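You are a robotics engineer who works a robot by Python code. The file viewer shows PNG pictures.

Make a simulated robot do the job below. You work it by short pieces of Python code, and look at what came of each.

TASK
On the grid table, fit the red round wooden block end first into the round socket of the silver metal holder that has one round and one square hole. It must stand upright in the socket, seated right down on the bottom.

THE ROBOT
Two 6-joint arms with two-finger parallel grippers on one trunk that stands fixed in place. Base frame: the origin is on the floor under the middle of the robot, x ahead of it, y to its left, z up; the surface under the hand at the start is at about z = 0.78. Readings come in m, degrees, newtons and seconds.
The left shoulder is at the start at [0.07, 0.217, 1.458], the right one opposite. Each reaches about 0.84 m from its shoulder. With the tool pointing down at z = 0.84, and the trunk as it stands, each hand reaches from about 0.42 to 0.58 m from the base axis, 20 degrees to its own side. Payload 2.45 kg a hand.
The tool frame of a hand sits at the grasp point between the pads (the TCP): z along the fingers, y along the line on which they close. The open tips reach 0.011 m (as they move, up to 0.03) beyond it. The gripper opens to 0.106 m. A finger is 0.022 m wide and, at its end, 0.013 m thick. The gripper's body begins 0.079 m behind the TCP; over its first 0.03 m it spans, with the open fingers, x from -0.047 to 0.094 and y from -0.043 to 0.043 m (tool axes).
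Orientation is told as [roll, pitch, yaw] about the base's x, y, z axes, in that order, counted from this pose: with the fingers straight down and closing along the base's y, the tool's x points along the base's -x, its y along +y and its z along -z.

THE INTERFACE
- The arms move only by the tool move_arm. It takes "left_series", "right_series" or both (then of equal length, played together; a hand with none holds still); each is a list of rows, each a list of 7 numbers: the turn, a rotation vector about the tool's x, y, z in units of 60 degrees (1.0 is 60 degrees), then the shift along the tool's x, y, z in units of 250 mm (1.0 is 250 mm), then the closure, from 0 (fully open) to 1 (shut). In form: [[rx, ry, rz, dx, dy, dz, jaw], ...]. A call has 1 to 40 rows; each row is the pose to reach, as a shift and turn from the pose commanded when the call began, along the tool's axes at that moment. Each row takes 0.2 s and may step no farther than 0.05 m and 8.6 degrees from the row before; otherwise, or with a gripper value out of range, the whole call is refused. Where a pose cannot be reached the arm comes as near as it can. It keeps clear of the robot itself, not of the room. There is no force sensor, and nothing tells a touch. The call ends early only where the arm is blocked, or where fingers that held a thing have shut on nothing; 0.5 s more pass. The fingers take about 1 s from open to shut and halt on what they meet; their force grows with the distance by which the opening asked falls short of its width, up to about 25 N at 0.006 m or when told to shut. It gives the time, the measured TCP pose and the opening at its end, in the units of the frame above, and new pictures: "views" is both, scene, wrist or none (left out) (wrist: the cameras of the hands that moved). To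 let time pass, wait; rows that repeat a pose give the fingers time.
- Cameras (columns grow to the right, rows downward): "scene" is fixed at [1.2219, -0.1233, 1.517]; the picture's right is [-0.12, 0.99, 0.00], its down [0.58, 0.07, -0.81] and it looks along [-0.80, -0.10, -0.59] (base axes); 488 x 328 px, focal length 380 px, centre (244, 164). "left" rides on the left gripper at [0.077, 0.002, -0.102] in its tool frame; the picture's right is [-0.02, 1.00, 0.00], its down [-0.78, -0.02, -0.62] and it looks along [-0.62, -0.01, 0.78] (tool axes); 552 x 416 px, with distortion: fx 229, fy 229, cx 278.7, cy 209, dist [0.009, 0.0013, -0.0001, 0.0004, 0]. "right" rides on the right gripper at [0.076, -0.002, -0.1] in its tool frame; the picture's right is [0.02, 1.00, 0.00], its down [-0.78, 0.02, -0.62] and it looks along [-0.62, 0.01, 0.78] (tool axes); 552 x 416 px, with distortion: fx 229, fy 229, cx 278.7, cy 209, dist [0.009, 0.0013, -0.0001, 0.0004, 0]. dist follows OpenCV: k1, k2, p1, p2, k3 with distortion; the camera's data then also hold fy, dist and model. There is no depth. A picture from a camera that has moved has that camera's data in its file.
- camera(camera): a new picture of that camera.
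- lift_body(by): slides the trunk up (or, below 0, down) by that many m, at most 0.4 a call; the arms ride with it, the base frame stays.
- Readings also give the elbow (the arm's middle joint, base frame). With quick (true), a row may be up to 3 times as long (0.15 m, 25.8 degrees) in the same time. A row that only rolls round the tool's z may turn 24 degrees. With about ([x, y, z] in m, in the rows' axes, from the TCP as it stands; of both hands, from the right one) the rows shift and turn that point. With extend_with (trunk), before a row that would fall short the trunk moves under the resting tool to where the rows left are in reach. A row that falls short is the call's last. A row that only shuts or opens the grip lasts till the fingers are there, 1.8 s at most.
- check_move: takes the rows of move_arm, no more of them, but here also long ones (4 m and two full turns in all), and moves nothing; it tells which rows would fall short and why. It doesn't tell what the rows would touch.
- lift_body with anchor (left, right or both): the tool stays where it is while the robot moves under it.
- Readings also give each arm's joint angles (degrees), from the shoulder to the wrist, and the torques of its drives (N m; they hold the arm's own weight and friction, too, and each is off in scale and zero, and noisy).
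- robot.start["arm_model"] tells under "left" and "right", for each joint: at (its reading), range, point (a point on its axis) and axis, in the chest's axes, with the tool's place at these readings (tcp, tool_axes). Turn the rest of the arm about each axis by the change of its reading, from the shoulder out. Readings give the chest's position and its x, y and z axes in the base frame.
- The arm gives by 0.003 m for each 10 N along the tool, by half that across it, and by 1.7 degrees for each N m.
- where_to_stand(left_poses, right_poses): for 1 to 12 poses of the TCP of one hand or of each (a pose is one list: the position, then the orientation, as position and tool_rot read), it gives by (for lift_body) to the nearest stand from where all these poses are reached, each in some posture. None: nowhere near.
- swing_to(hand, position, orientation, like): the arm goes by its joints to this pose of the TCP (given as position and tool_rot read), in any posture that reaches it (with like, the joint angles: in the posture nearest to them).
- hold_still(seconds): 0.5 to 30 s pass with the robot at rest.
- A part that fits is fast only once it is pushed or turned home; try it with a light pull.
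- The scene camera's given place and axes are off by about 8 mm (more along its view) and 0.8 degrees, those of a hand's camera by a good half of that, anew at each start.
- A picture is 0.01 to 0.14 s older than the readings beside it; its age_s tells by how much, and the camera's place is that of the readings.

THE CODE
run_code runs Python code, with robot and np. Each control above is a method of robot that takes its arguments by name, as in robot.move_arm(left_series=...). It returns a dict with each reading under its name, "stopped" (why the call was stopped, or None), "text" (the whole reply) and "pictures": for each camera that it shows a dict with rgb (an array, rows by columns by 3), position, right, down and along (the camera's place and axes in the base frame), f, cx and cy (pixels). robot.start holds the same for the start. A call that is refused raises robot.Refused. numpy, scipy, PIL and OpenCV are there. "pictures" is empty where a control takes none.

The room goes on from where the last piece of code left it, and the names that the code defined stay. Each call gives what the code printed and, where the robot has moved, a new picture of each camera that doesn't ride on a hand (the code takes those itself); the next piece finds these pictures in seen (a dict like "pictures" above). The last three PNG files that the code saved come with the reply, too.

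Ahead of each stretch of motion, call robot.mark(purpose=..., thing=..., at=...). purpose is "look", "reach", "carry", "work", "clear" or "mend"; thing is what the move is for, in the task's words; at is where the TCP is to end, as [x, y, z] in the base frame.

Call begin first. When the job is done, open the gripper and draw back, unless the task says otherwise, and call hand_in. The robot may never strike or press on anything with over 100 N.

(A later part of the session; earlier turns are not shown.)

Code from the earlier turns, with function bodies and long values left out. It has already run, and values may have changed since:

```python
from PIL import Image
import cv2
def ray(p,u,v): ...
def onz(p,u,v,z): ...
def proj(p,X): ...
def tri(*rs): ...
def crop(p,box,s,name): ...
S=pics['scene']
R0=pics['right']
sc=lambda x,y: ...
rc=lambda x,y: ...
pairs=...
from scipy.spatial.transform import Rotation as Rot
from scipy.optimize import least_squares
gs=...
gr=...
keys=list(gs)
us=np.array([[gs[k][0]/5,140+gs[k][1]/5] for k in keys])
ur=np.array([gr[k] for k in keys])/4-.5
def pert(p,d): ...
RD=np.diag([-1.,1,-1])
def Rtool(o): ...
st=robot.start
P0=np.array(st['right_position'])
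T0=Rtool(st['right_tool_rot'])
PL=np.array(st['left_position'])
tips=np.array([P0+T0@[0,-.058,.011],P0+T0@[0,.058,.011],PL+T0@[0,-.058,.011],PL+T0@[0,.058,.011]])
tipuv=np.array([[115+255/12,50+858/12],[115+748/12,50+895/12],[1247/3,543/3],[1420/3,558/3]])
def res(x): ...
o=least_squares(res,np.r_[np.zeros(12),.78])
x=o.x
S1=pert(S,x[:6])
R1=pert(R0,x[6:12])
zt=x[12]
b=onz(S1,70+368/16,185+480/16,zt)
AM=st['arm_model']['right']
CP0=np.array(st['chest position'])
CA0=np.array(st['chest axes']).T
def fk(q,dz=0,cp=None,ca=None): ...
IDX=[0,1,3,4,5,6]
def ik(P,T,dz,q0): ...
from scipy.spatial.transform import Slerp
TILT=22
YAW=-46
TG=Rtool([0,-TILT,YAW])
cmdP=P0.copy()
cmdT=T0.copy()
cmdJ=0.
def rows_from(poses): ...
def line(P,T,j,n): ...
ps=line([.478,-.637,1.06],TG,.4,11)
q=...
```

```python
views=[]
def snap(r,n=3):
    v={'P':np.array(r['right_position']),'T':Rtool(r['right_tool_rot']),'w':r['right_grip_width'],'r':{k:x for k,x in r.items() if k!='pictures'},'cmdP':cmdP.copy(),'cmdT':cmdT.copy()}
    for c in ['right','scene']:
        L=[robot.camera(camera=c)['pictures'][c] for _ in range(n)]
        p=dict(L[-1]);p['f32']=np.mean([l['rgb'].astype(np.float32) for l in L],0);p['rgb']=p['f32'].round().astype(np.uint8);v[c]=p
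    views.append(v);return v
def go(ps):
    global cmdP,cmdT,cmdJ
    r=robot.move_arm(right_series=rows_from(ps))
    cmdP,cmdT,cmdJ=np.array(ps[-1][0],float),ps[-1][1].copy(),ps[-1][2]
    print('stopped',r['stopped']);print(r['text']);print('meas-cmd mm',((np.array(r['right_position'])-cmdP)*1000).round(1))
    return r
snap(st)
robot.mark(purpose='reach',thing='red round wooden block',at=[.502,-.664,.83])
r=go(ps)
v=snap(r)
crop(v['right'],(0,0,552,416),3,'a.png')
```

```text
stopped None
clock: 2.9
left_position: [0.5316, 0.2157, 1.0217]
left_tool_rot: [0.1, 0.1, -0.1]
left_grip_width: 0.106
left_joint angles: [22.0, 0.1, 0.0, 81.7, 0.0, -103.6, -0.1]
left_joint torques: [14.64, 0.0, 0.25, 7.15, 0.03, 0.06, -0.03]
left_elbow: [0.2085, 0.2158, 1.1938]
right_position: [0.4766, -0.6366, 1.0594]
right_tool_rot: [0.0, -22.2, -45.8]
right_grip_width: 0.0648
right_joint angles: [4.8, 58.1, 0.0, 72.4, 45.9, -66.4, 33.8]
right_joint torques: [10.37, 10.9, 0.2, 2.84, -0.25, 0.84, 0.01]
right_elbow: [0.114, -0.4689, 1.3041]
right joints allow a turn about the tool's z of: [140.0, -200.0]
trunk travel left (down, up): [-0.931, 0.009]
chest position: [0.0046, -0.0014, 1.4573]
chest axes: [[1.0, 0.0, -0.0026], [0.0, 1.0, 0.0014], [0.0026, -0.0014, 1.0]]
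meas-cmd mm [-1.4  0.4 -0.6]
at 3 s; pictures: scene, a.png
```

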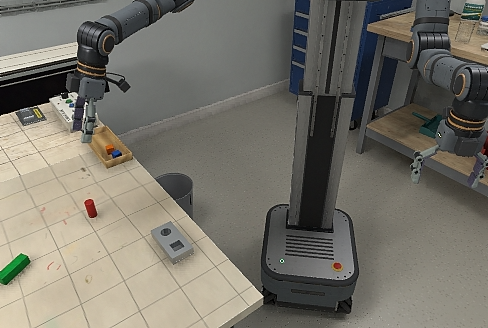

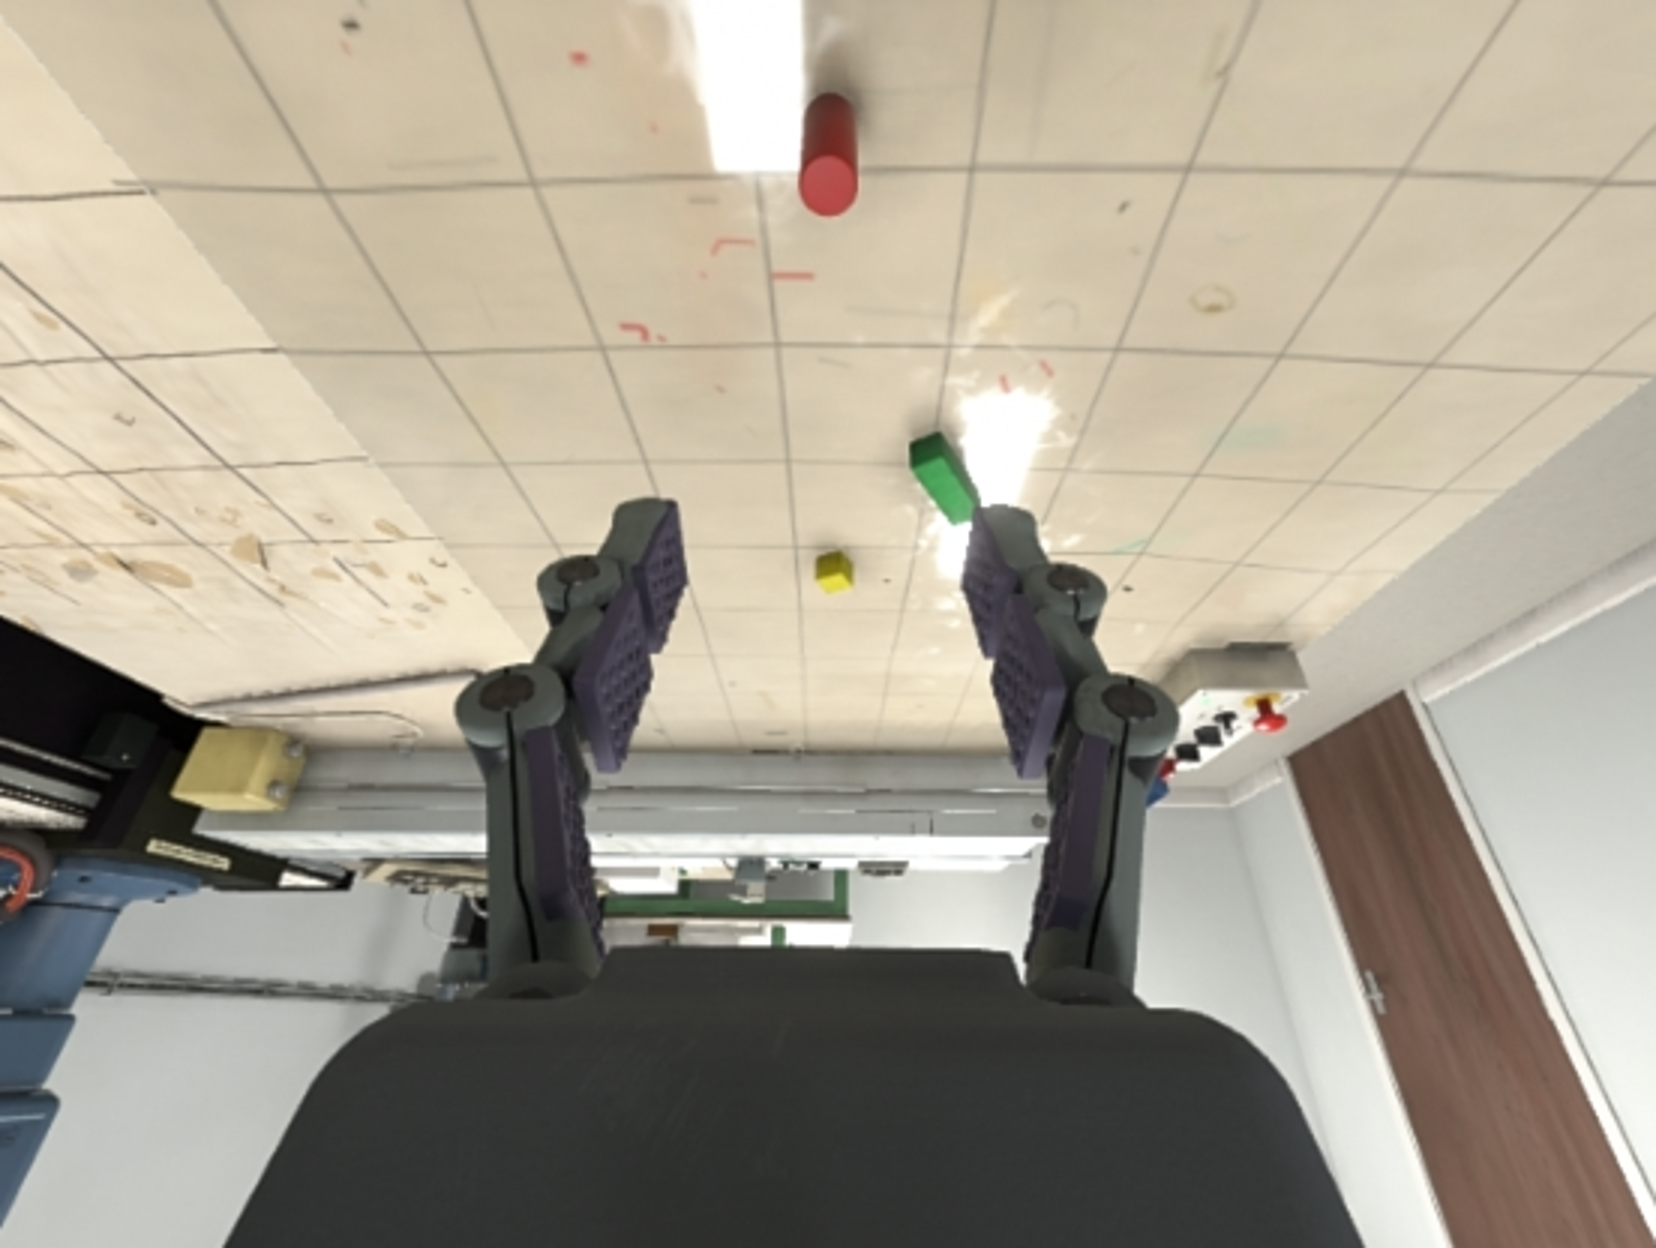

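```python
for pp in (v['right'],pert(v['right'],x[6:12])):
    print(onz(pp,829/3-.5,186/3-.5,.827),onz(pp,830/3-.5,122/3-.5,.778))
    print(tri(ray(pp,829/3-.5,186/3-.5),ray(S1,70+302/16,185+272/16)))
    print(onz(pp,972/3-.5,168/3-.5,.778),onz(pp,1190/3-.5,168/3-.5,.778),onz(pp,535/3-.5,182/3-.5,.778))
for vv in views:
    p=vv['right'];M=np.stack([p['right'],p['down'],p['along']],1)
    print(vv['T'].T@(p['position']-vv['P']));print((vv['T'].T@M).T.round(4))
crop(v['right'],(140,150,410,330),5,'a.png')
crop(views[0]['right'],(70,160,480,340),4,'b.png')
crop(v['scene'],(55,40,145,150),10,'c.png')
```

```text
[ 0.50749896 -0.67643525  0.827     ] [ 0.50680592 -0.67609607  0.778     ]
(array([ 0.50402286, -0.66908863,  0.83017073]), [np.float64(0.0058976877473641415), np.float64(0.005897687747364271)])
[ 0.56643804 -0.64226778  0.778     ] [ 0.63746707 -0.57052168  0.778     ] [ 0.42640182 -0.7942869   0.778     ]
[ 0.50568234 -0.66967559  0.827     ] [ 0.50454178 -0.66895383  0.778     ]
(array([ 0.50378059, -0.66595311,  0.82930705]), [np.float64(0.002735369115880832), np.float64(0.0027353691158809434)])
[ 0.56503641 -0.63474146  0.778     ] [ 0.63714626 -0.56215886  0.778     ] [ 0.42270054 -0.78869051  0.778     ]
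[ 0.07806819 -0.00176463 -0.09816712]
[[ 0.0254  0.9998  0.0012]
 [-0.7831  0.0207 -0.6216]
 [-0.6214  0.0149  0.7833]]
[ 0.07515449 -0.00291078 -0.09947009]
[[ 0.0216  0.9997 -0.0004]
 [-0.7831  0.0167 -0.6217]
 [-0.6216  0.0137  0.7832]]
at 3 s; pictures: a.png, b.png, c.png
```

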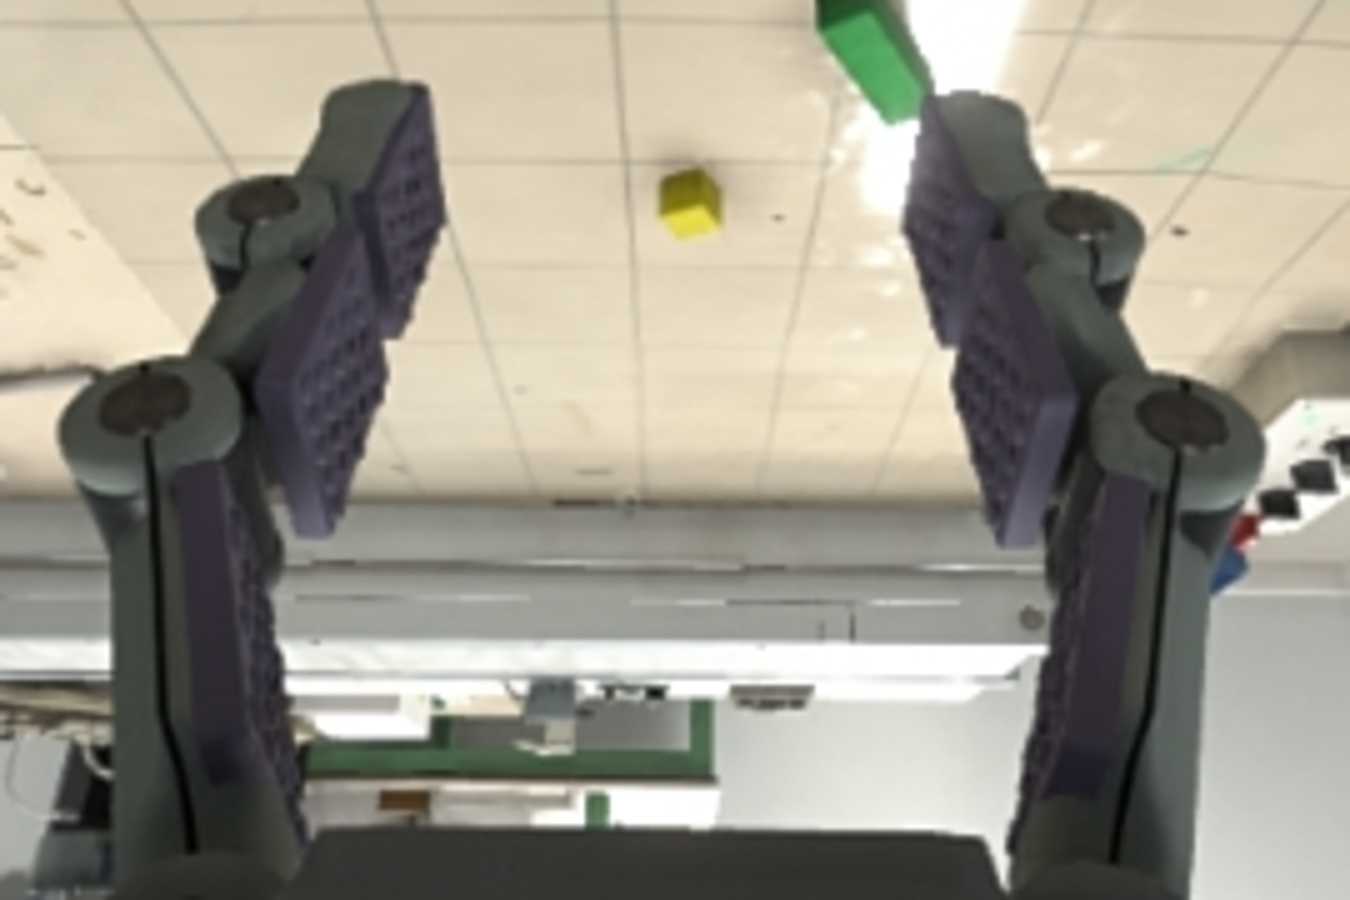

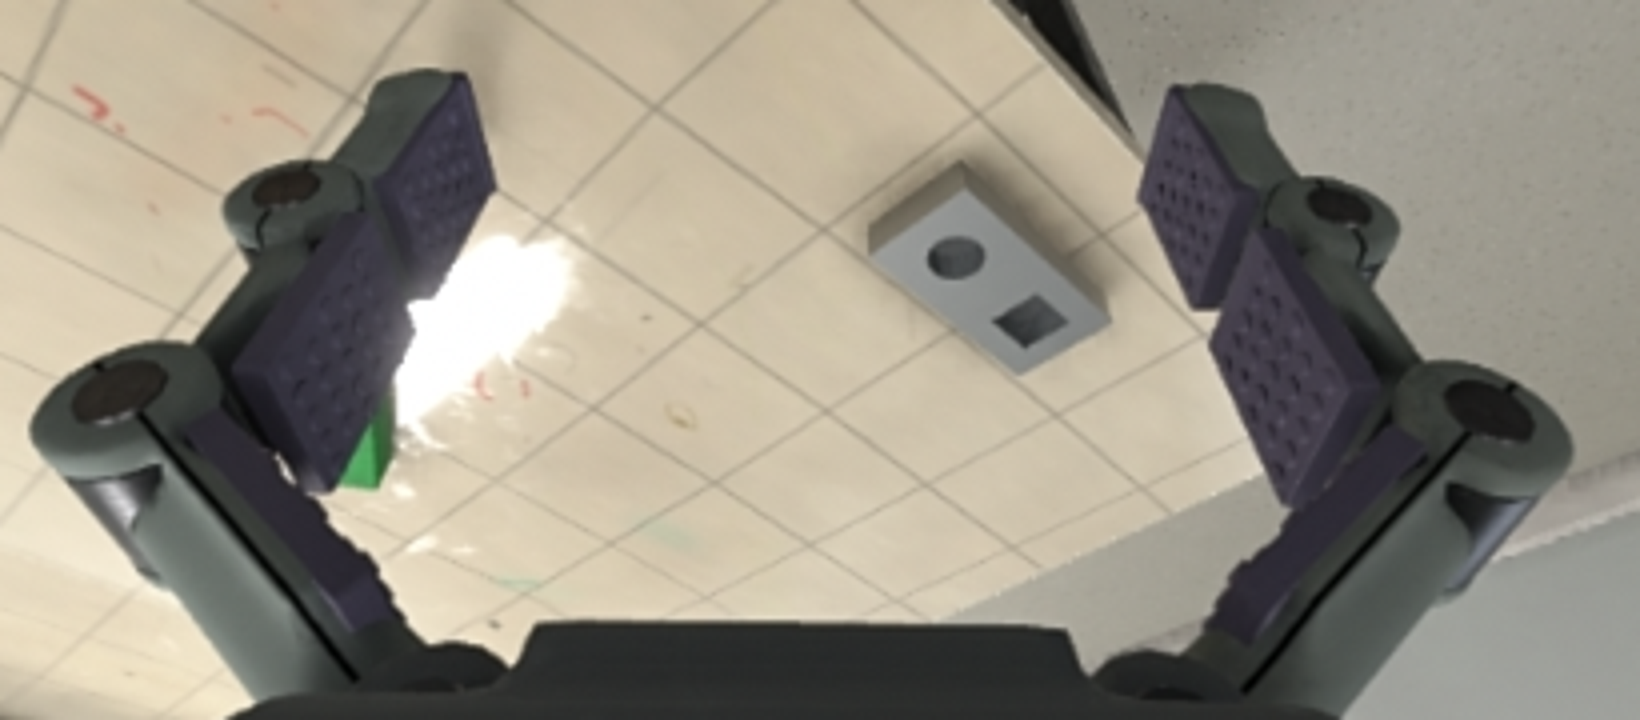

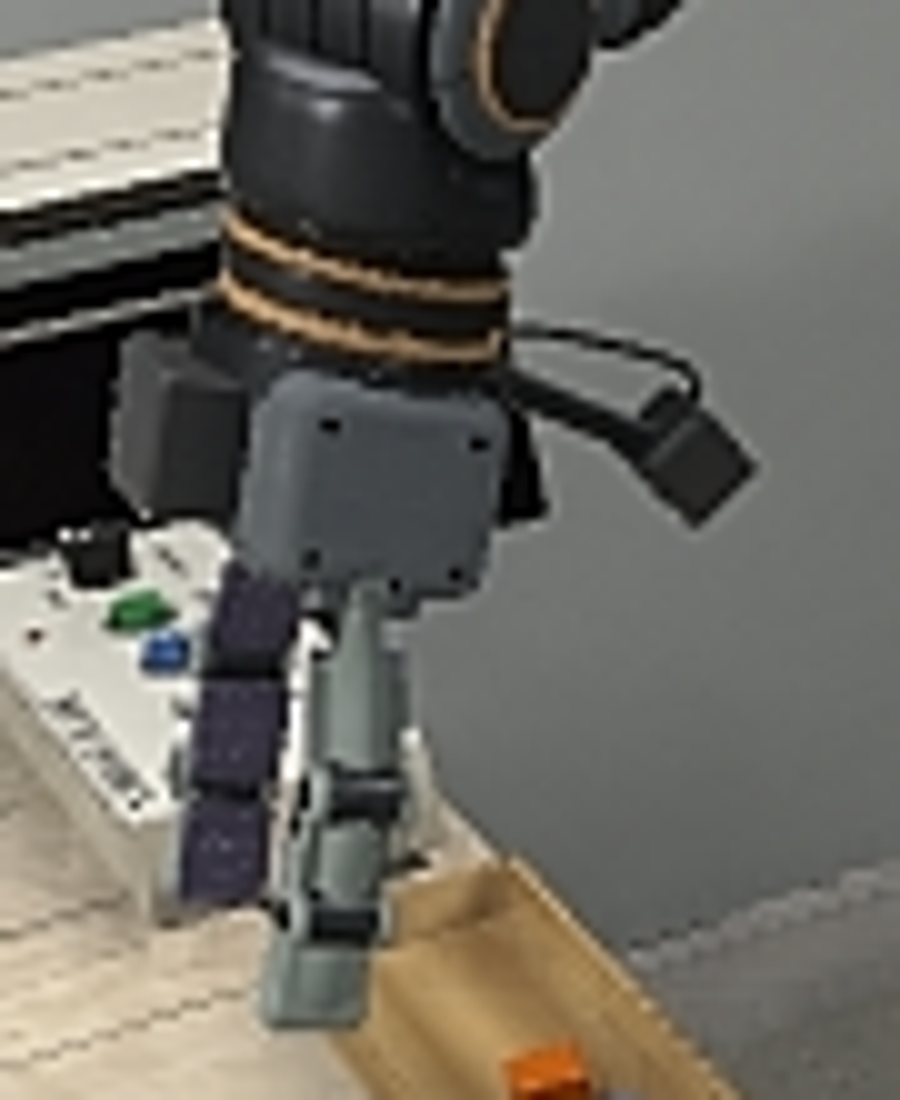

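```python
r=robot.lift_body(by=-.19);print(r['stopped'],r['text'])
cmdP=cmdP+[0,0,-.19]
v=snap(r)
p=v['right'];M=np.stack([p['right'],p['down'],p['along']],1)
print(v['T'].T@(p['position']-v['P']));print((v['T'].T@M).T.round(4))
print(p['position']-views[1]['right']['position'])
crop(v['right'],(0,0,552,416),3,'a.png')
crop(v['scene'],(55,110,165,230),9,'c.png')
```

```text
None clock: 5.8
left_position: [0.5328, 0.2157, 0.8327]
left_tool_rot: [0.1, 0.1, -0.1]
left_grip_width: 0.106
left_joint angles: [22.1, 0.0, 0.0, 81.6, 0.0, -103.6, -0.1]
left_joint torques: [14.11, 0.16, 0.26, 6.9, 0.03, 0.15, -0.04]
left_elbow: [0.2105, 0.2168, 1.0038]
right_position: [0.477, -0.6379, 0.8704]
right_tool_rot: [0.0, -22.1, -45.8]
right_grip_width: 0.0648
right_joint angles: [5.1, 58.2, 0.0, 72.1, 46.1, -66.7, 33.5]
right_joint torques: [11.47, 10.47, 0.2, 2.4, -0.34, 0.88, -0.06]
right_elbow: [0.1132, -0.4699, 1.1161]
trunk travel left (down, up): [-0.741, 0.199]
chest position: [0.0033, -0.0024, 1.267]
chest axes: [[1.0, 0.0, -0.0025], [0.0, 1.0, 0.0014], [0.0025, -0.0014, 1.0]]
[ 0.0769738  -0.00371518 -0.10033086]
[[ 0.0206  0.9998 -0.0009]
 [-0.784   0.0156 -0.6205]
 [-0.6204  0.0135  0.7841]]
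[-0.0015 -0.0005 -0.1887]
at 6 s; pictures: scene, a.png, c.png
```

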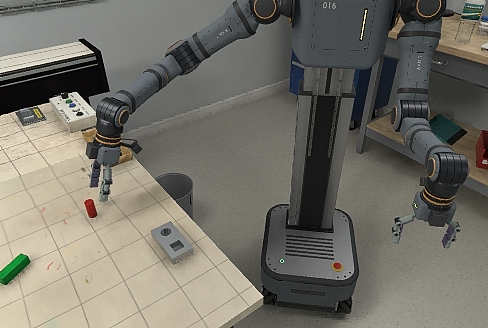

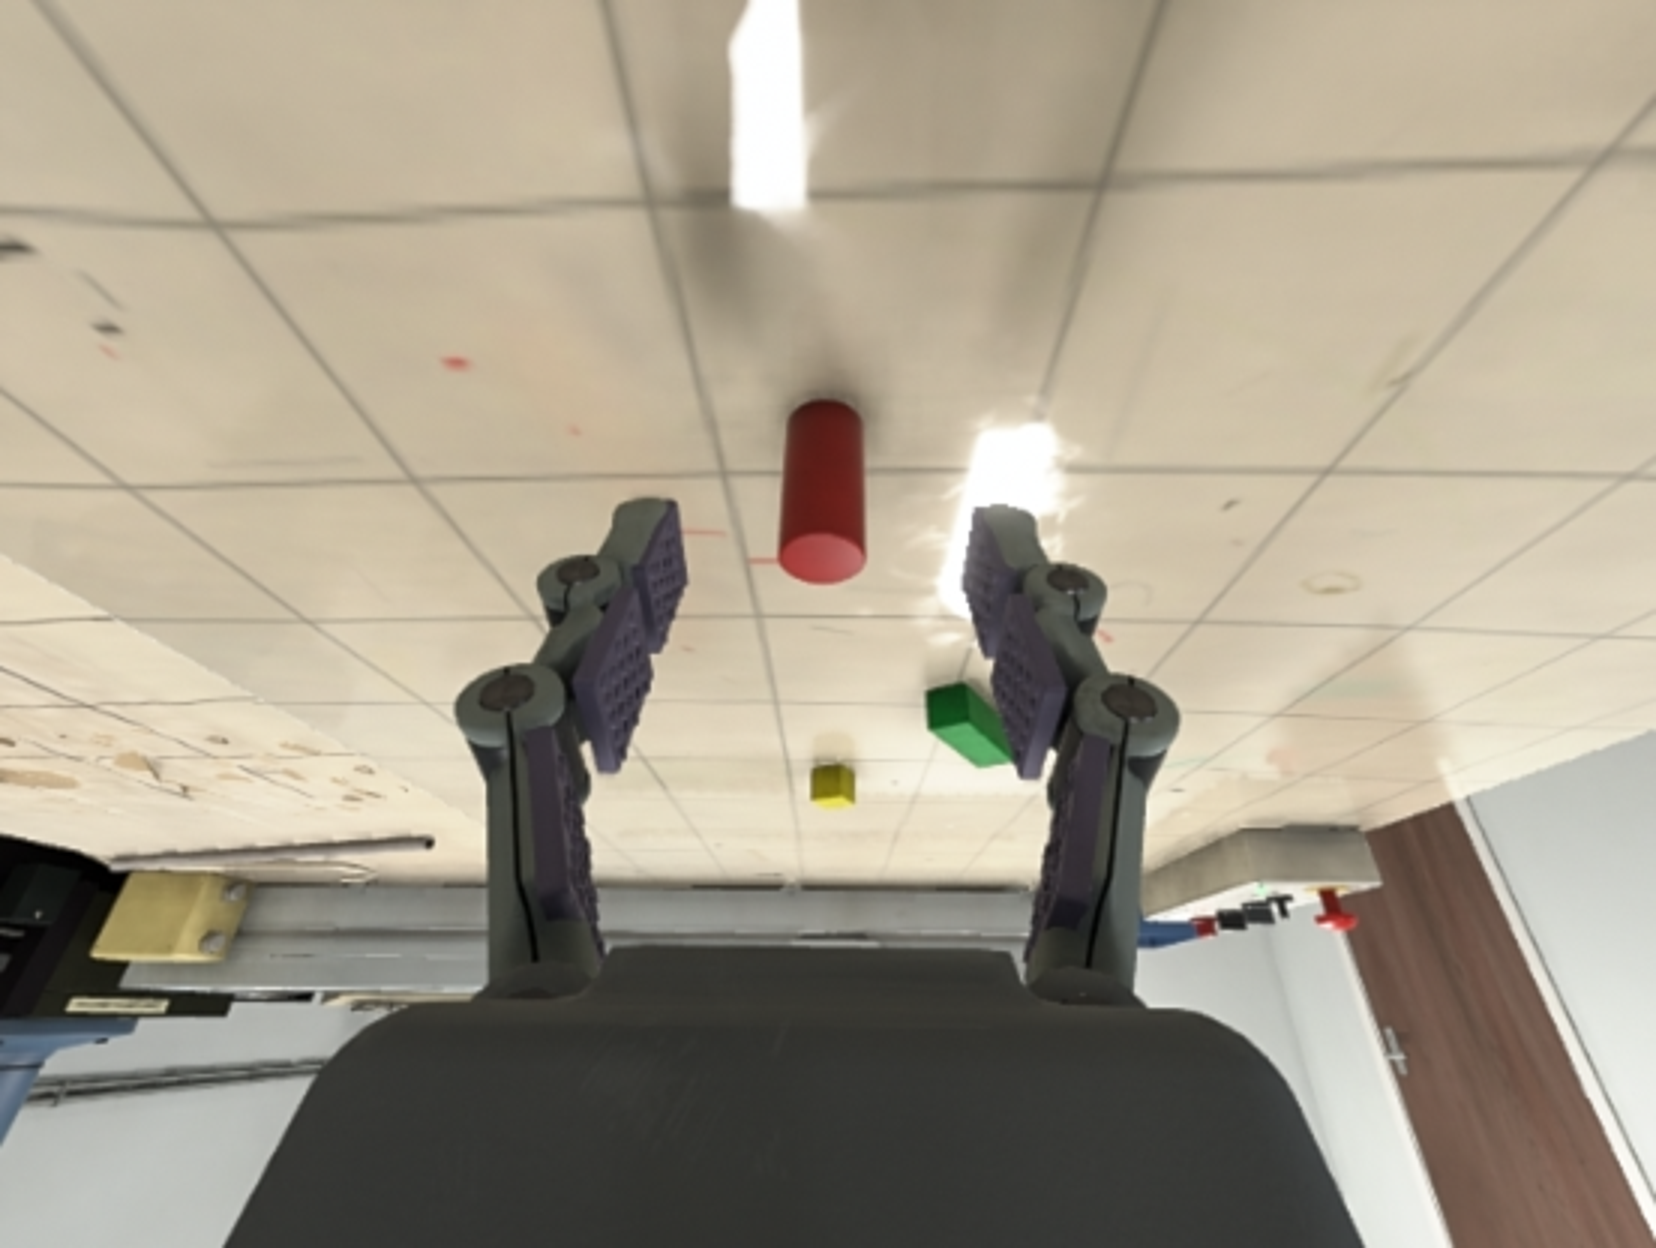

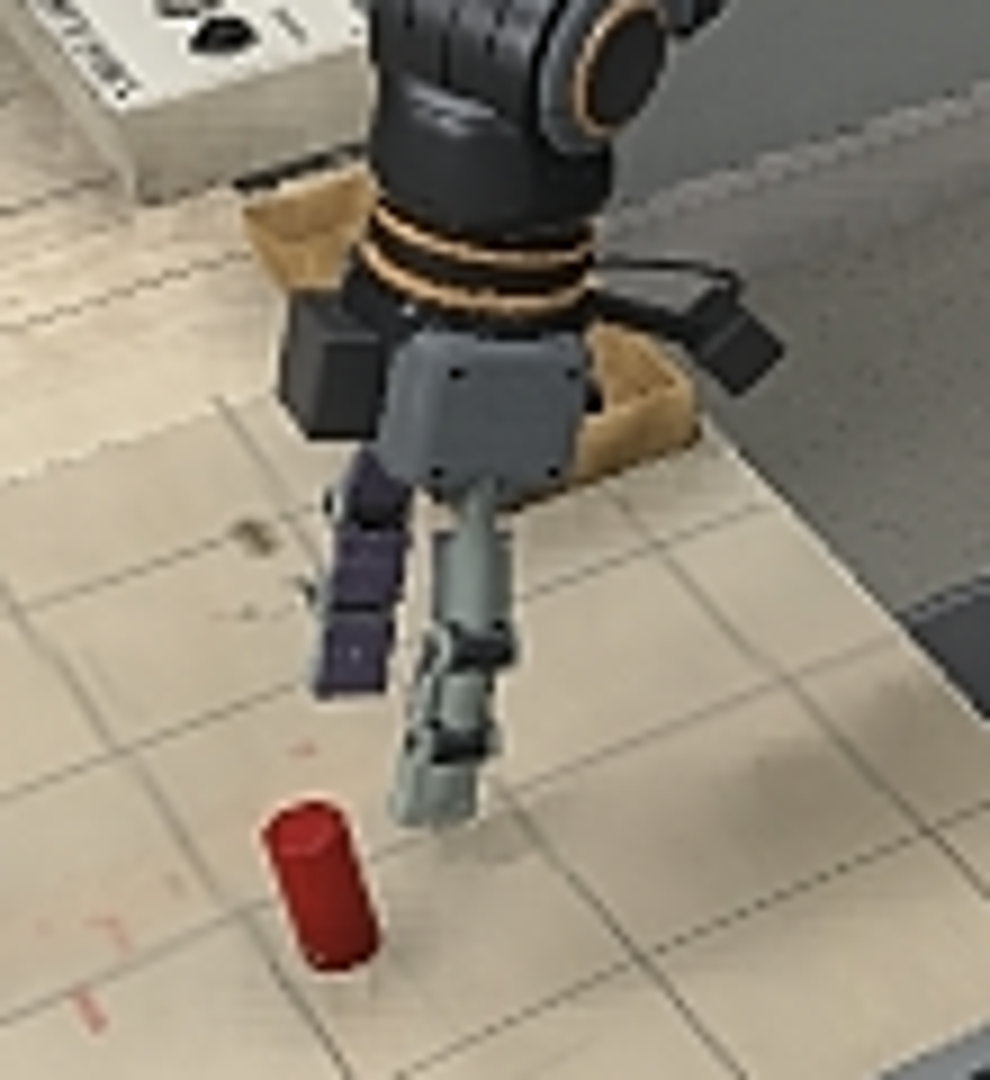

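```python
from scipy.ndimage import map_coordinates, gaussian_filter1d, gaussian_filter
E1=np.array([np.cos(np.radians(-44)),np.sin(np.radians(-44)),0]);E2=np.array([-E1[1],E1[0],0]);EZ=np.array([0,0,1.])
G0=np.array([.563,-.631,0])
def gnom(i,j,z): return G0+E1*(i-2)*.097+E2*(j-2)*.102+EZ*z
def sample(p,uv,ch=None,order=3):
    im=p['f32'].mean(2) if ch is None else ch
    return map_coordinates(im,[uv[...,1],uv[...,0]],order=order,mode='nearest')
def patch(p,X,h=.02,s=.0005):
    a=np.arange(-h,h+s/2,s);A,B=np.meshgrid(a,a,indexing='ij')
    W=X+A[...,None]*E1+B[...,None]*E2
    if ((W.reshape(-1,3)-p['position'])@p['along']).min()<.03: return None,a
    uv=proj(p,W.reshape(-1,3)).reshape(A.shape+(2,))
    H,Wd=p['rgb'].shape[:2]
    if uv[...,0].min()<0 or uv[...,1].min()<0 or uv[...,0].max()>Wd-1 or uv[...,1].max()>H-1: return None,a
    return sample(p,uv),a
def crossing(p,X):
    X=X.copy()
    for it in range(4):
        I,a=patch(p,X,h=.022 if it==0 else .014)
        if I is None: return None
        d=[]
        for ax in (1,0):
            pr=I.mean(ax);k=6
            bg=np.polyval(np.polyfit(np.r_[a[:k],a[-k:]],np.r_[pr[:k],pr[-k:]],1),a)
            w=gaussian_filter1d(bg-pr,1);m=w.max()
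            if m<3: return None
            w=np.clip(w-.4*m,0,None);w[np.abs(a-a[w.argmax()])>.006]=0
            d.append((w*a).sum()/w.sum())
        X=X+d[0]*E1+d[1]*E2
    med=np.median(I)
    if I.min()<med*.6 or I.max()>med*1.14 or np.abs(d).max()>.0003: return None
    return X
def cams0():
    L=[pert(vv['right'],x[6:12]) for vv in views]; L.append(pert(views[0]['scene'],x[:6])); return L
obs={}
for n,p in zip([0,1,2,'s'],cams0()):
    im=cv2.resize(p['rgb'],None,fx=2,fy=2,interpolation=cv2.INTER_CUBIC)
    for i in range(0,6):
        for j in range(-1,7):
            X=crossing(p,gnom(i,j,zt))
            if X is not None:
                uv=proj(p,X)[0];obs[(n,(i,j))]=uv
                c=tuple(int(t) for t in (uv+.5)*2);cv2.circle(im,c,5,(0,0,255),1);cv2.putText(im,f'{i},{j}',(c[0]+5,c[1]-4),0,.4,(0,0,255))
    Image.fromarray(im).save(f'g{n}.png')
Image.fromarray(np.hstack([np.array(Image.open(f'g{n}.png')) for n in (0,1)])).save('a.png')
Image.open('g2.png').save('b.png');Image.open('gs.png').save('c.png')
```

```text
at 6 s; pictures: gs.png, b.png, c.png
```

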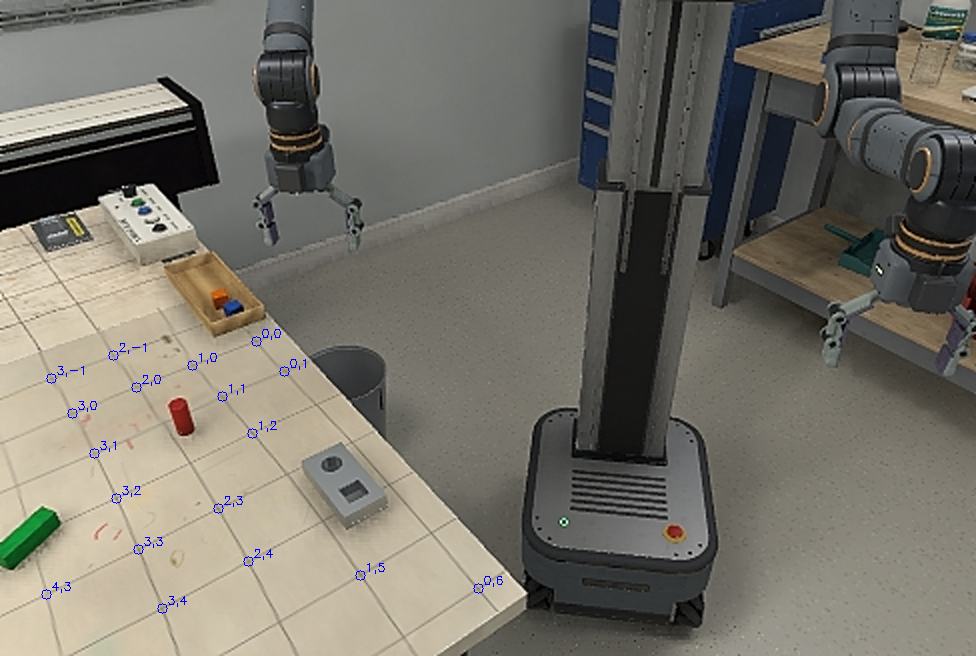

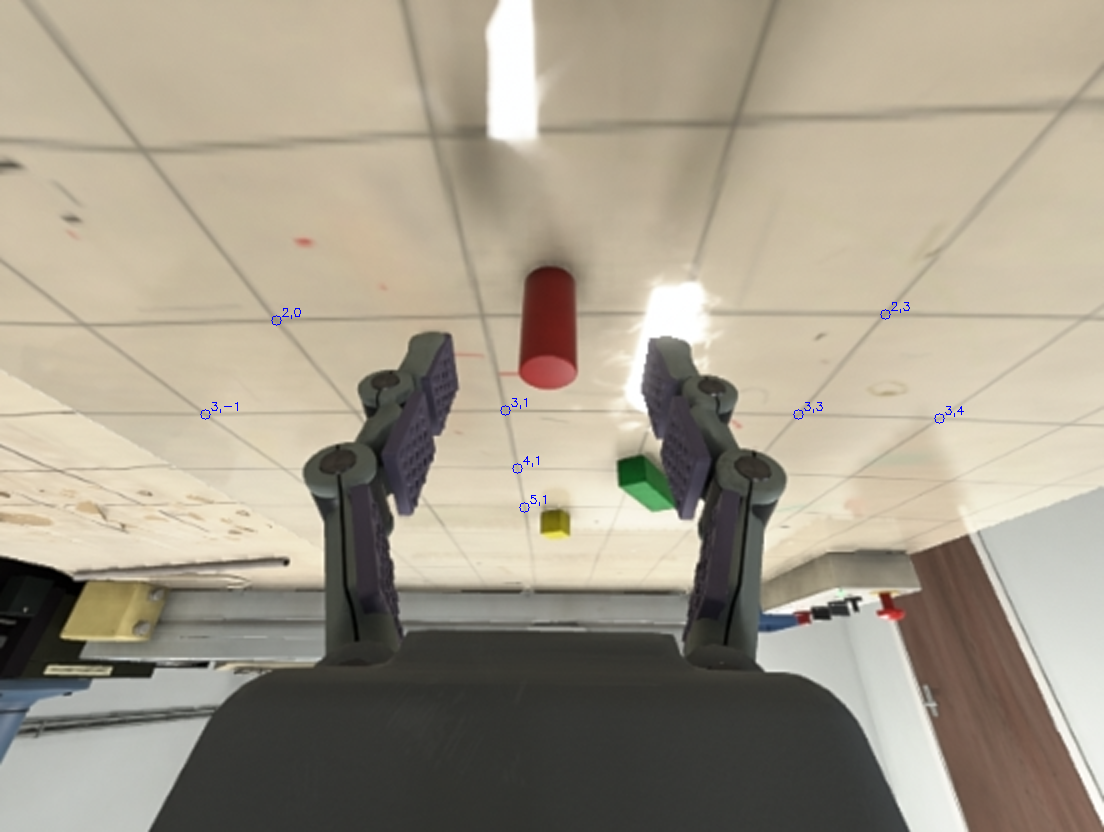

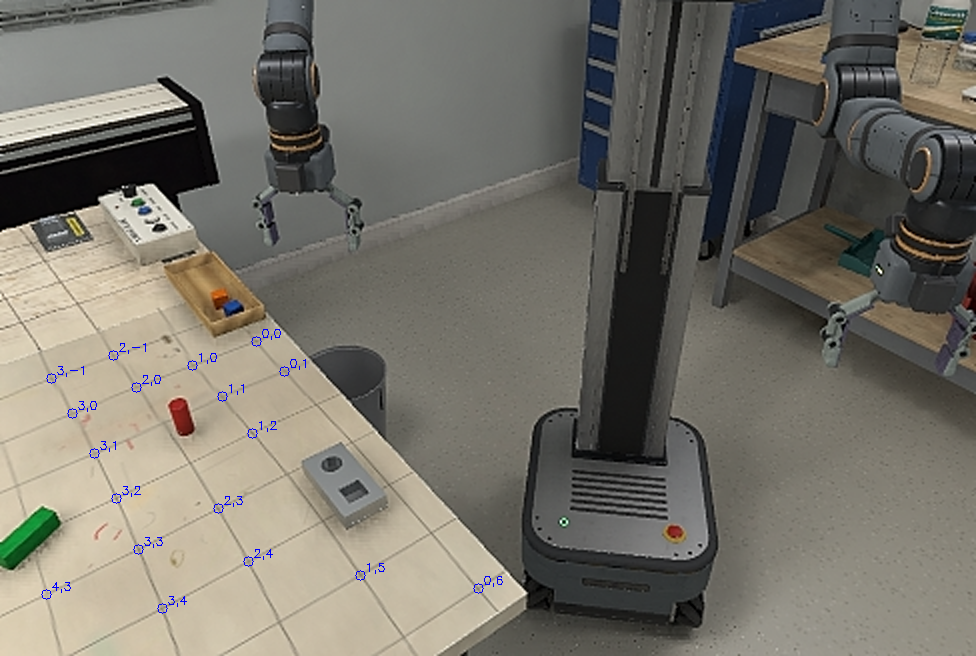

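```python
def crossing(p,X,h0=.016):
    X=X.copy()
    for it in range(6):
        I,a=patch(p,X,h=h0 if it==0 else .013)
        if I is None: return None
        d=[]
        for ax in (1,0):
            pr=I.mean(ax);k=6
            bg=np.polyval(np.polyfit(np.r_[a[:k],a[-k:]],np.r_[pr[:k],pr[-k:]],1),a)
            w=gaussian_filter1d(bg-pr,1);m=w.max()
            if m<3: return None
            w=np.clip(w-.4*m,0,None);w[np.abs(a-a[w.argmax()])>.006]=0
            d.append((w*a).sum()/w.sum())
        X=X+d[0]*E1+d[1]*E2
    med=np.median(I)
    if med<130 or I.min()<med*.48 or I.max()>min(med*1.2,243) or np.abs(d).max()>.0003: return None
    return X
def detect(n,p,Gm=None):
    for k in [k for k in obs if k[0]==n]: del obs[k]
    for i in range(0,6):
        for j in range(-1,7):
            X0=np.r_[Gm[(i,j)],zt] if Gm and (i,j) in Gm else gnom(i,j,zt)
            X=crossing(p,X0)
            if X is not None and np.linalg.norm(X-X0)<.018: obs[(n,(i,j))]=proj(p,X)[0]
for n,p in zip([0,1,2,'s'],cams0()): detect(n,p)
CM=np.array([.076,-.002,-.1]); RM=Rot.from_matrix([vv['T'].T@np.stack([vv['right'][k] for k in('right','down','along')],1) for vv in views]).mean().as_matrix()
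def mk(p,pos,M):
    q=dict(p);q['position']=pos;q['right'],q['down'],q['along']=M.T;return q
def toolcam(m): return pert(mk(views[0]['right'],CM,RM),m)
f0=lambda a:np.array([70,160])+np.array(a)/4-.5
f1=lambda a:np.array([140,150])+np.array(a)/5-.5
FO=[f0([(466,73),(496,188),(1172,87),(1139,201),(287,186),(1339,206),(119,390),(1489,413)]),f1([(428,87),(447,222),(923,97),(903,228),(264,204),(1080,217),(145,404),(1182,419)])]
def fpts(g,w,z):
    hw,xc1,xc2,y1,z1,y2,z2=g
    return np.array([[hw,-w/2,z],[-hw,-w/2,z],[hw,w/2,z],[-hw,w/2,z],[xc1,-w/2-y1,z-z1],[xc1,w/2+y1,z-z1],[xc2,-w/2-y2,z-z2],[xc2,w/2+y2,z-z2]])
SO={1:np.array([55,40])+np.array([(262,903),(180,900)])/10-.5,2:np.array([55,110])+np.array([(385,692),(315,697)])/9-.5}
def bundle():
    global GK
    NV=len(views)
    from collections import Counter
    c=Counter(k[1] for k in obs);GK=[k for k in c if c[k]>1]
    def unpack(y):
        B={'m':y[:6],'s':y[6:12],'zt':y[12],'g':y[13:20],'z0':y[20],'z1':y[21],'dw':y[22]}
        B['dv']=y[23:23+6*NV].reshape(NV,6);B['G']=dict(zip(GK,y[23+6*NV:].reshape(-1,2)))
        tc=toolcam(B['m']);B['tc']=tc;M=np.stack([tc[k] for k in('right','down','along')],1)
        B['P']=[vv['P']+d[:3] for vv,d in zip(views,B['dv'])];B['T']=[Rot.from_rotvec(d[3:]).as_matrix()@vv['T'] for vv,d in zip(views,B['dv'])]
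        B['cam']={n:mk(views[n]['right'],B['P'][n]+B['T'][n]@tc['position'],B['T'][n]@M) for n in range(NV)}
        B['cam']['s']=pert(views[0]['scene'],B['s']);return B
    def parts(y):
        B=unpack(y);R={}
        for n,p in B['cam'].items():
            ks=[k for k in GK if (n,k) in obs]
            if ks: R['grid%s'%n]=(proj(p,np.array([np.r_[B['G'][k],B['zt']] for k in ks]))-np.array([obs[(n,k)] for k in ks])).ravel()/.15
        R['prior']=np.r_[B['m'][:3]/.004,B['m'][3:]/np.radians(.45),B['s'][:3]/.01,B['s'][3:]/np.radians(.8),(B['zt']-.78)/.01,(B['g'][0]-.011)/.001,(B['z0']-.011)/.0007,B['dw']/.0005,(B['g'][1:3]-.012)/.003]
        R['fing']=np.r_[(proj(B['tc'],fpts(B['g'],.106+B['dw'],B['z0']))-FO[0]).ravel(),(proj(B['tc'],fpts(B['g'],.0648+B['dw'],B['z1']))-FO[1]).ravel()]/.4
        R['sf']=np.concatenate([(proj(B['cam']['s'],B['P'][n]+fpts(B['g'],.0648,B['z1'])[:2]@B['T'][n].T)-SO[n]).ravel()/.5 for n in SO]+[(proj(B['cam']['s'],tips)-tipuv+.5).ravel()/1.5])
        L=[]
        for n,vv in enumerate(views):
            p=vv['right'];Tc=Rot.from_matrix(np.stack([p[k] for k in('right','down','along')],1)).as_matrix()@RM.T
            L+=[B['dv'][n,:3]/.001,B['dv'][n,3:]/np.radians(.15),(B['P'][n]+B['T'][n]@CM-p['position'])/.001,Rot.from_matrix(Tc.T@B['T'][n]).as_rotvec()/np.radians(.15)]
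        R['pose']=np.concatenate(L);return R
    y0=np.r_[x[6:12],x[:6],zt,[.011,.012,.012,.009,.025,.012,.05],.011,.025,0,np.zeros(6*NV),np.concatenate([gnom(*k,0)[:2] for k in GK])]
    o=least_squares(lambda y:np.concatenate(list(parts(y).values())),y0,x_scale=.001)
    o=least_squares(lambda y:np.concatenate(list(parts(y).values())),o.x,x_scale=.001,loss='soft_l1',f_scale=1.5)
    B=unpack(o.x);B['res']=parts(o.x);B['sd']=np.sqrt(np.diag(np.linalg.inv(o.jac.T@o.jac)));return B
B=bundle();zt=B['zt']
for n,p in B['cam'].items(): detect(n,p,B['G'])
B=bundle();zt=B['zt']
def show(B):
    for k,e in B['res'].items(): print(k,e.round(1))
    print('mount',B['tc']['position'],np.degrees(B['m'][3:]),'sd',B['sd'][:3],np.degrees(B['sd'][3:6]));print('zt',B['zt'],B['sd'][12],'g',B['g'],B['z0'],B['z1'],B['dw']);print(np.array(B['P']));print(B['s'][:3],np.degrees(B['s'][3:]))
show(B)
```

```text
grid0 [ 0.3 -0.4 -0.3  0.2 -0.3  0.  -0.3  0.7  0.2 -0.5 -0.5  0.4  0.1 -0.  -0.1  0.4 -0.1  0.3  0.3 -0.1  0.1 -0.2  0.   0.3 -0.4  0.1  0.3 -0.5  0.
  0.1  0.2 -0.4  0.2 -0.2]
grid1 [-0.2 -0.7  0.1 -0.2  0.   0.1  0.1  0.4 -0.2  0.5 -0.   0.4 -0.   0.5 -0.2 -0.7  0.1  0.  -0.  -0.4  0.4  0.1  0.1  0.5 -0.1 -0.7 -0.   0.2 -0.
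  0.1]
grid2 [ 0.  -0.2  0.1 -0.3  0.2  0.4 -0.2 -0.   0.1 -0.  -0.   0.4 -0.1  0.3 -0.1 -0.2  0.   0.   0.  -0.3  0.  -0.2]
grids [-1.2  1.5  0.7 -0.2  0.5  0.1  0.3 -1.4 -0.4  1.3 -0.6  0.4 -0.1 -0.   0.1 -0.3 -0.2 -0.8 -0.2  0.5 -0.  -0.1  0.  -0.1  1.1  0.4  0.2  0.1  0.6
 -0.4 -0.5  0.3  0.5 -0.5 -0.7  0.4 -0.1 -0.8  0.5 -0.5 -0.6  0.6]
prior [ 0.8  0.2 -2.8  0.8 -0.2 -0.1 -0.2 -0.  -1.7  0.4 -1.  -0.1 -0.2 -0.2 -0.7  0.7 -0.2 -0.1]
fing [ 0.1  0.7 -0.  -0.  -0.6  0.6 -0.1 -0.8  0.   0.4 -0.1 -0.  -0.2  0.1  0.1 -0.8  0.3 -0.7  0.  -0.1  0.7 -0.6 -0.3  1.2 -0.3 -1.  -0.2  0.4  0.5
 -0.3  0.1  1.1]
sf [ 0.1  0.1 -1.   0.   0.3  0.4  0.6  0.2  0.5 -0.7 -0.  -1.1  0.5 -0.6 -0.6 -1.2]
pose [-0.9 -0.8 -0.8 -0.4  0.   0.3  1.1 -1.   1.1 -0.1  0.2  0.8 -0.1 -0.1 -0.2 -0.  -0.3  0.1 -0.2  1.3 -0.1 -0.1 -0.  -0.4 -1.2  0.1  0.3  0.3 -0.1
 -0.   0.7  0.5  0.4  0.1 -0.2 -0.6]
mount [ 0.08227047  0.00117328 -0.10933442] [ 0.34947534 -0.10630266 -0.03600131] sd [0.00029003 0.00052593 0.00074013] [0.08500534 0.11161146 0.05670383]
zt 0.7779764763909465 0.0010981751280684056 g [0.01077348 0.01133501 0.01160246 0.01277774 0.02901094 0.01328652 0.061641  ] 0.010531651719022456 0.02599363768463508 0.0003650001366972646
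[[ 0.3510501  -0.49396934  1.02204221]
 [ 0.47645311 -0.63666845  1.05922782]
 [ 0.47576383 -0.63777529  0.87067415]]
[-0.00224396 -0.00049615 -0.01674337] [ 0.28207252 -0.76860707 -0.07303552]
at 6 s; pictures: none, as the robot has not moved
```

```python
def basis(a):
    a=a/np.linalg.norm(a);u=np.cross([0,1,0],a);u/=np.linalg.norm(u);return u,np.cross(a,u),a
def circ(c,a,r,th):
    u,w,a=basis(np.array(a,float));return c+r*(np.cos(th)[:,None]*u+np.sin(th)[:,None]*w)
def cyl_outline(p,c,a,r,L,n=24):
    # returns 3D points: bottom arc, side, top arc, side (closed loop) with labels
    u,w,a=basis(np.array(a,float));d=p['position']-c;ph=np.arctan2(d@w,d@u);al=np.arccos(r/np.hypot(d@u,d@w))
    t=(np.arange(n)+.5)/n
    b=circ(c,a,r,ph-al+2*al*t);s1=circ(c,a,r,np.array([ph+al]))+t[:,None]*L*a
    tp=circ(c+L*a,a,r,ph+al+(2*np.pi-2*al)*t);s2=circ(c,a,r,np.array([ph-al]))+(1-t)[:,None]*L*a
    return np.vstack([b,s1,tp,s2]),np.repeat(np.arange(4),n)
def normals(uv):
    t=np.roll(uv,-1,0)-np.roll(uv,1,0);nn=np.c_[t[:,1],-t[:,0]];nn/=np.linalg.norm(nn,axis=1)[:,None]
    if ((uv-uv.mean(0))*nn).sum()<0: nn=-nn
    return nn
def edges(p,uv,nn,ch,rng=2.5,sign=1,mn=8):
    s=np.arange(-rng,rng+.01,.1);I=sample(p,uv[:,None]+s[None,:,None]*nn[:,None],ch)
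    g=sign*np.gradient(I,.1,axis=1);k=g.argmax(1);m=g.max(1)
    w=np.clip(g-.4*m[:,None],0,None)*(np.abs(s[None]-s[k][:,None])<1.6);off=(w*s).sum(1)/(w.sum(1)+1e-9)
    return uv+off[:,None]*nn,(m>mn)&(np.abs(off)<rng-.6)
lum=lambda p:p['f32']@np.array([.299,.587,.114])
C=B['cam']
c=onz(C[2],823/3-.5,558/3-.5,zt+.05);cy=np.r_[c[:2],.0125,.05,0]
for it in range(4):
    E=[]
    for n in (1,2):
        uv=proj(C[n],cyl_outline(C[n],np.r_[cy[:2],zt],EZ,cy[2],cy[3])[0]);nn=normals(uv);e,ok=edges(C[n],uv,nn,lum(C[n]),3);E.append((n,e,nn,ok))
    f=lambda y:np.r_[np.concatenate([(((proj(C[n],cyl_outline(C[n],np.r_[y[:2],zt],EZ,y[2],y[3])[0])-e)*nn).sum(1)-y[4])[ok] for n,e,nn,ok in E]),y[4]*.1]
    o=least_squares(f,cy,loss='soft_l1',f_scale=.15,x_scale=[.001]*4+[1]);cy=o.x
print(cy,np.std(o.fun));print(o.fun.round(1))
th=np.linspace(0,2*np.pi,48,endpoint=False)
ho=np.array([.5604,-.4277,.8022,.014])
for it in range(4):
    E=[]
    for n in (0,'s'):
        uv=proj(C[n],circ(ho[:3],EZ,ho[3],th));nn=normals(uv);e,ok=edges(C[n],uv,nn,lum(C[n]),2.5);E.append((n,e,nn,ok))
    f=lambda y:np.concatenate([(((proj(C[n],circ(y[:3],EZ,y[3],th))-e)*nn).sum(1))[ok] for n,e,nn,ok in E])
    o=least_squares(f,ho,loss='soft_l1',f_scale=.15,x_scale=.001);ho=o.x
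print('hole',ho,np.std(o.fun))
for k,(a,b) in pairs.items():
    X,e=tri(ray(C['s'],*(np.array(sc(*a))-.5)),ray(C[0],*rc(*b)));print(k,X.round(4),np.round(e,4))
print('top in tool',B['T'][2].T@(np.r_[cy[:2],zt+cy[3]]-B['P'][2]))
crop(views[0]['scene'],(145,215,200,270),18,'b.png')
```

```text
[ 0.50284657 -0.66743314  0.01248003  0.05070289  0.33345132] 0.1837627052537674
[ 0.7  0.6 -0.6  0.4 -0.  -0.1 -0.1  0.  -0.   0.  -0.2 -0.1 -0.1 -0.1 -0.2 -0.   0.  -0.  -0.1 -0.2 -0.2 -0.2 -0.1 -0.  -0.  -0.   0.   0.1  0.2
  0.2  0.1 -0.1 -0.   0.   0.1 -0.  -0.1 -0.   0.   0.1  0.2  0.2  0.2  0.  -0.2 -0.3 -0.4 -0.4 -0.3 -0.2  0.  -0.1  0.  -0.1 -0.1  0.2  0.2  0.2
  0.2  0.3  0.4  0.3  0.1  0.2  0.1  0.2  0.2  0.  -0.1  0.  -0.2 -0.2 -0.2 -0.2 -0.2 -0.2 -0.2 -0.1 -0.1 -0.1 -0.2 -0.2 -0.2 -0.2 -0.2 -0.2 -0.1
 -0.1 -0.   0.1  0.2  0.2  0.3  0.3  0.4  0.6  0.2  0.1  0.1  0.1  0.   0.2  0.2  0.1  0.   0.2  0.1  0.2  0.1  0.2  0.1  0.2  0.2  0.1  0.3  0.2
  0.2  0.1  0.1  0.1 -0.   0.1  0.1  0.1  0.1 -0.  -0.2 -0.2 -0.1  0.  -0.  -0.  -0.  -0.2 -0.2 -0.1 -0.1 -0.1 -0.1  0.  -0.1 -0.  -0.  -0.2 -0.1
  0.1  0.   0.2  0.2  0.2  0.1  0.  -0.  -0.  -0.2 -0.2 -0.2 -0.3 -0.1 -0.1  0.1 -0.1  0.  -0.1 -0.2 -0.2 -0.2 -0.4 -0.6 -0.2 -0.  -0.1 -0.1 -0.1
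 -0.  -0.  -0.1 -0.  -0.  -0.   0.   0.   0.1  0.2  0.1  0.1  0.1  0.2  0.2  0.2  0.2  0.2  0. ]
hole [ 0.56167352 -0.42963811  0.80198109  0.01375991] 0.101825389262115
hole [ 0.5611 -0.4298  0.802 ] [0. 0.]
c1 [ 0.5191 -0.4297  0.8016] [0.0002 0.0002]
c2 [ 0.5615 -0.4712  0.801 ] [0.0003 0.0003]
c3 [ 0.6457 -0.387   0.8015] [0.0001 0.0001]
c4 [ 0.6036 -0.3458  0.8006] [0.0004 0.0004]
sq1 [ 0.5839 -0.3877  0.8026] [0.0001 0.0001]
sq2 [ 0.6034 -0.4074  0.8025] [0. 0.]
sq3 [ 0.624  -0.3872  0.8023] [0.0002 0.0002]
sq4 [ 0.6034 -0.368   0.8016] [0.0001 0.0001]
top in tool [-0.0214106  -0.0012909   0.05400504]
at 6 s; pictures: b.png
```

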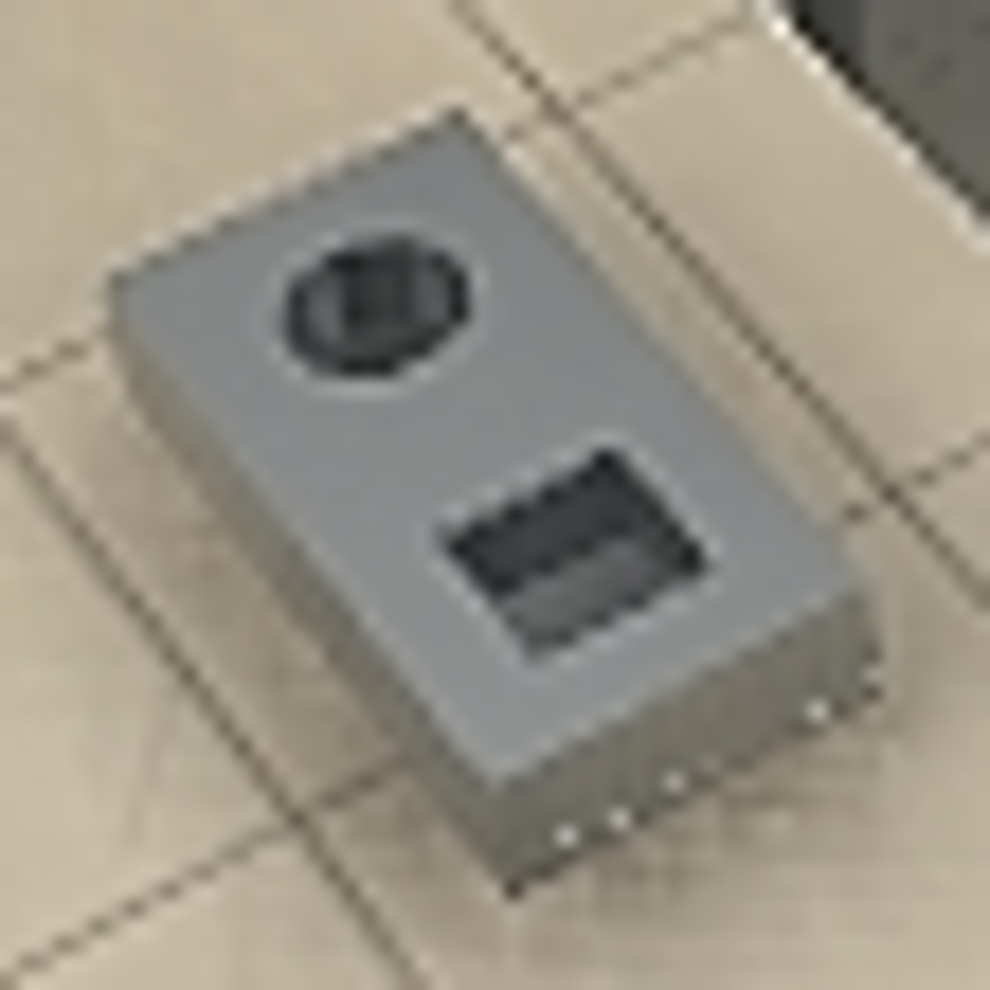

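```python
rpy=lambda T:Rot.from_matrix(T@RD).as_euler('xyz',degrees=True)
print([rpy(T) for T in B['T']])
top=np.r_[cy[:2],zt+cy[3]]
Pg=top-.010*EZ-.0203*TG[:,2]
off=np.array([-.0018,-.0005,0]);print(Pg)
ps=line(Pg-off,TG,.58,5)
ck=robot.check_move(right_series=rows_from(ps))['text'];print(ck)
if ck.startswith('every row'):
    robot.mark(purpose='reach',thing='red round wooden block',at=[float(t) for t in Pg])
    r=go(ps);v=snap(r)
    crop(v['right'],(0,0,552,416),3,'a.png')
    crop(v['scene'],(55,130,145,230),10,'c.png')
```

```text
[array([ 0.0402894 ,  0.10555389, -0.053737  ]), array([  0.03209742, -22.22939824, -45.79812779]), array([  0.04910524, -22.0832405 , -45.82269082])]
[ 0.49756403 -0.66196291  0.8375012 ]
every row is in reach
stopped None
clock: 8.3
left_position: [0.5317, 0.2161, 0.833]
left_tool_rot: [0.1, 0.1, -0.1]
left_grip_width: 0.106
left_joint angles: [22.0, 0.0, 0.0, 81.6, 0.0, -103.6, -0.1]
left_joint torques: [13.98, -0.27, 0.25, 7.09, 0.04, 0.05, -0.04]
left_elbow: [0.2105, 0.2168, 1.0038]
right_position: [0.4959, -0.6602, 0.8393]
right_tool_rot: [0.0, -21.8, -45.8]
right_grip_width: 0.0435
right_joint angles: [18.5, 49.4, 0.0, 55.0, 38.3, -63.9, 22.0]
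right_joint torques: [12.24, 10.34, 0.15, 3.7, -0.05, 0.77, -0.03]
right_elbow: [0.1607, -0.4403, 1.0971]
right joints allow a turn about the tool's z of: [150.0, -190.0]
trunk travel left (down, up): [-0.741, 0.199]
chest position: [0.0037, -0.0024, 1.267]
chest axes: [[1.0, 0.0, -0.0028], [0.0, 1.0, 0.0014], [0.0028, -0.0014, 1.0]]
meas-cmd mm [-3.5  1.3  1.8]
at 8 s; pictures: scene, a.png, c.png
```

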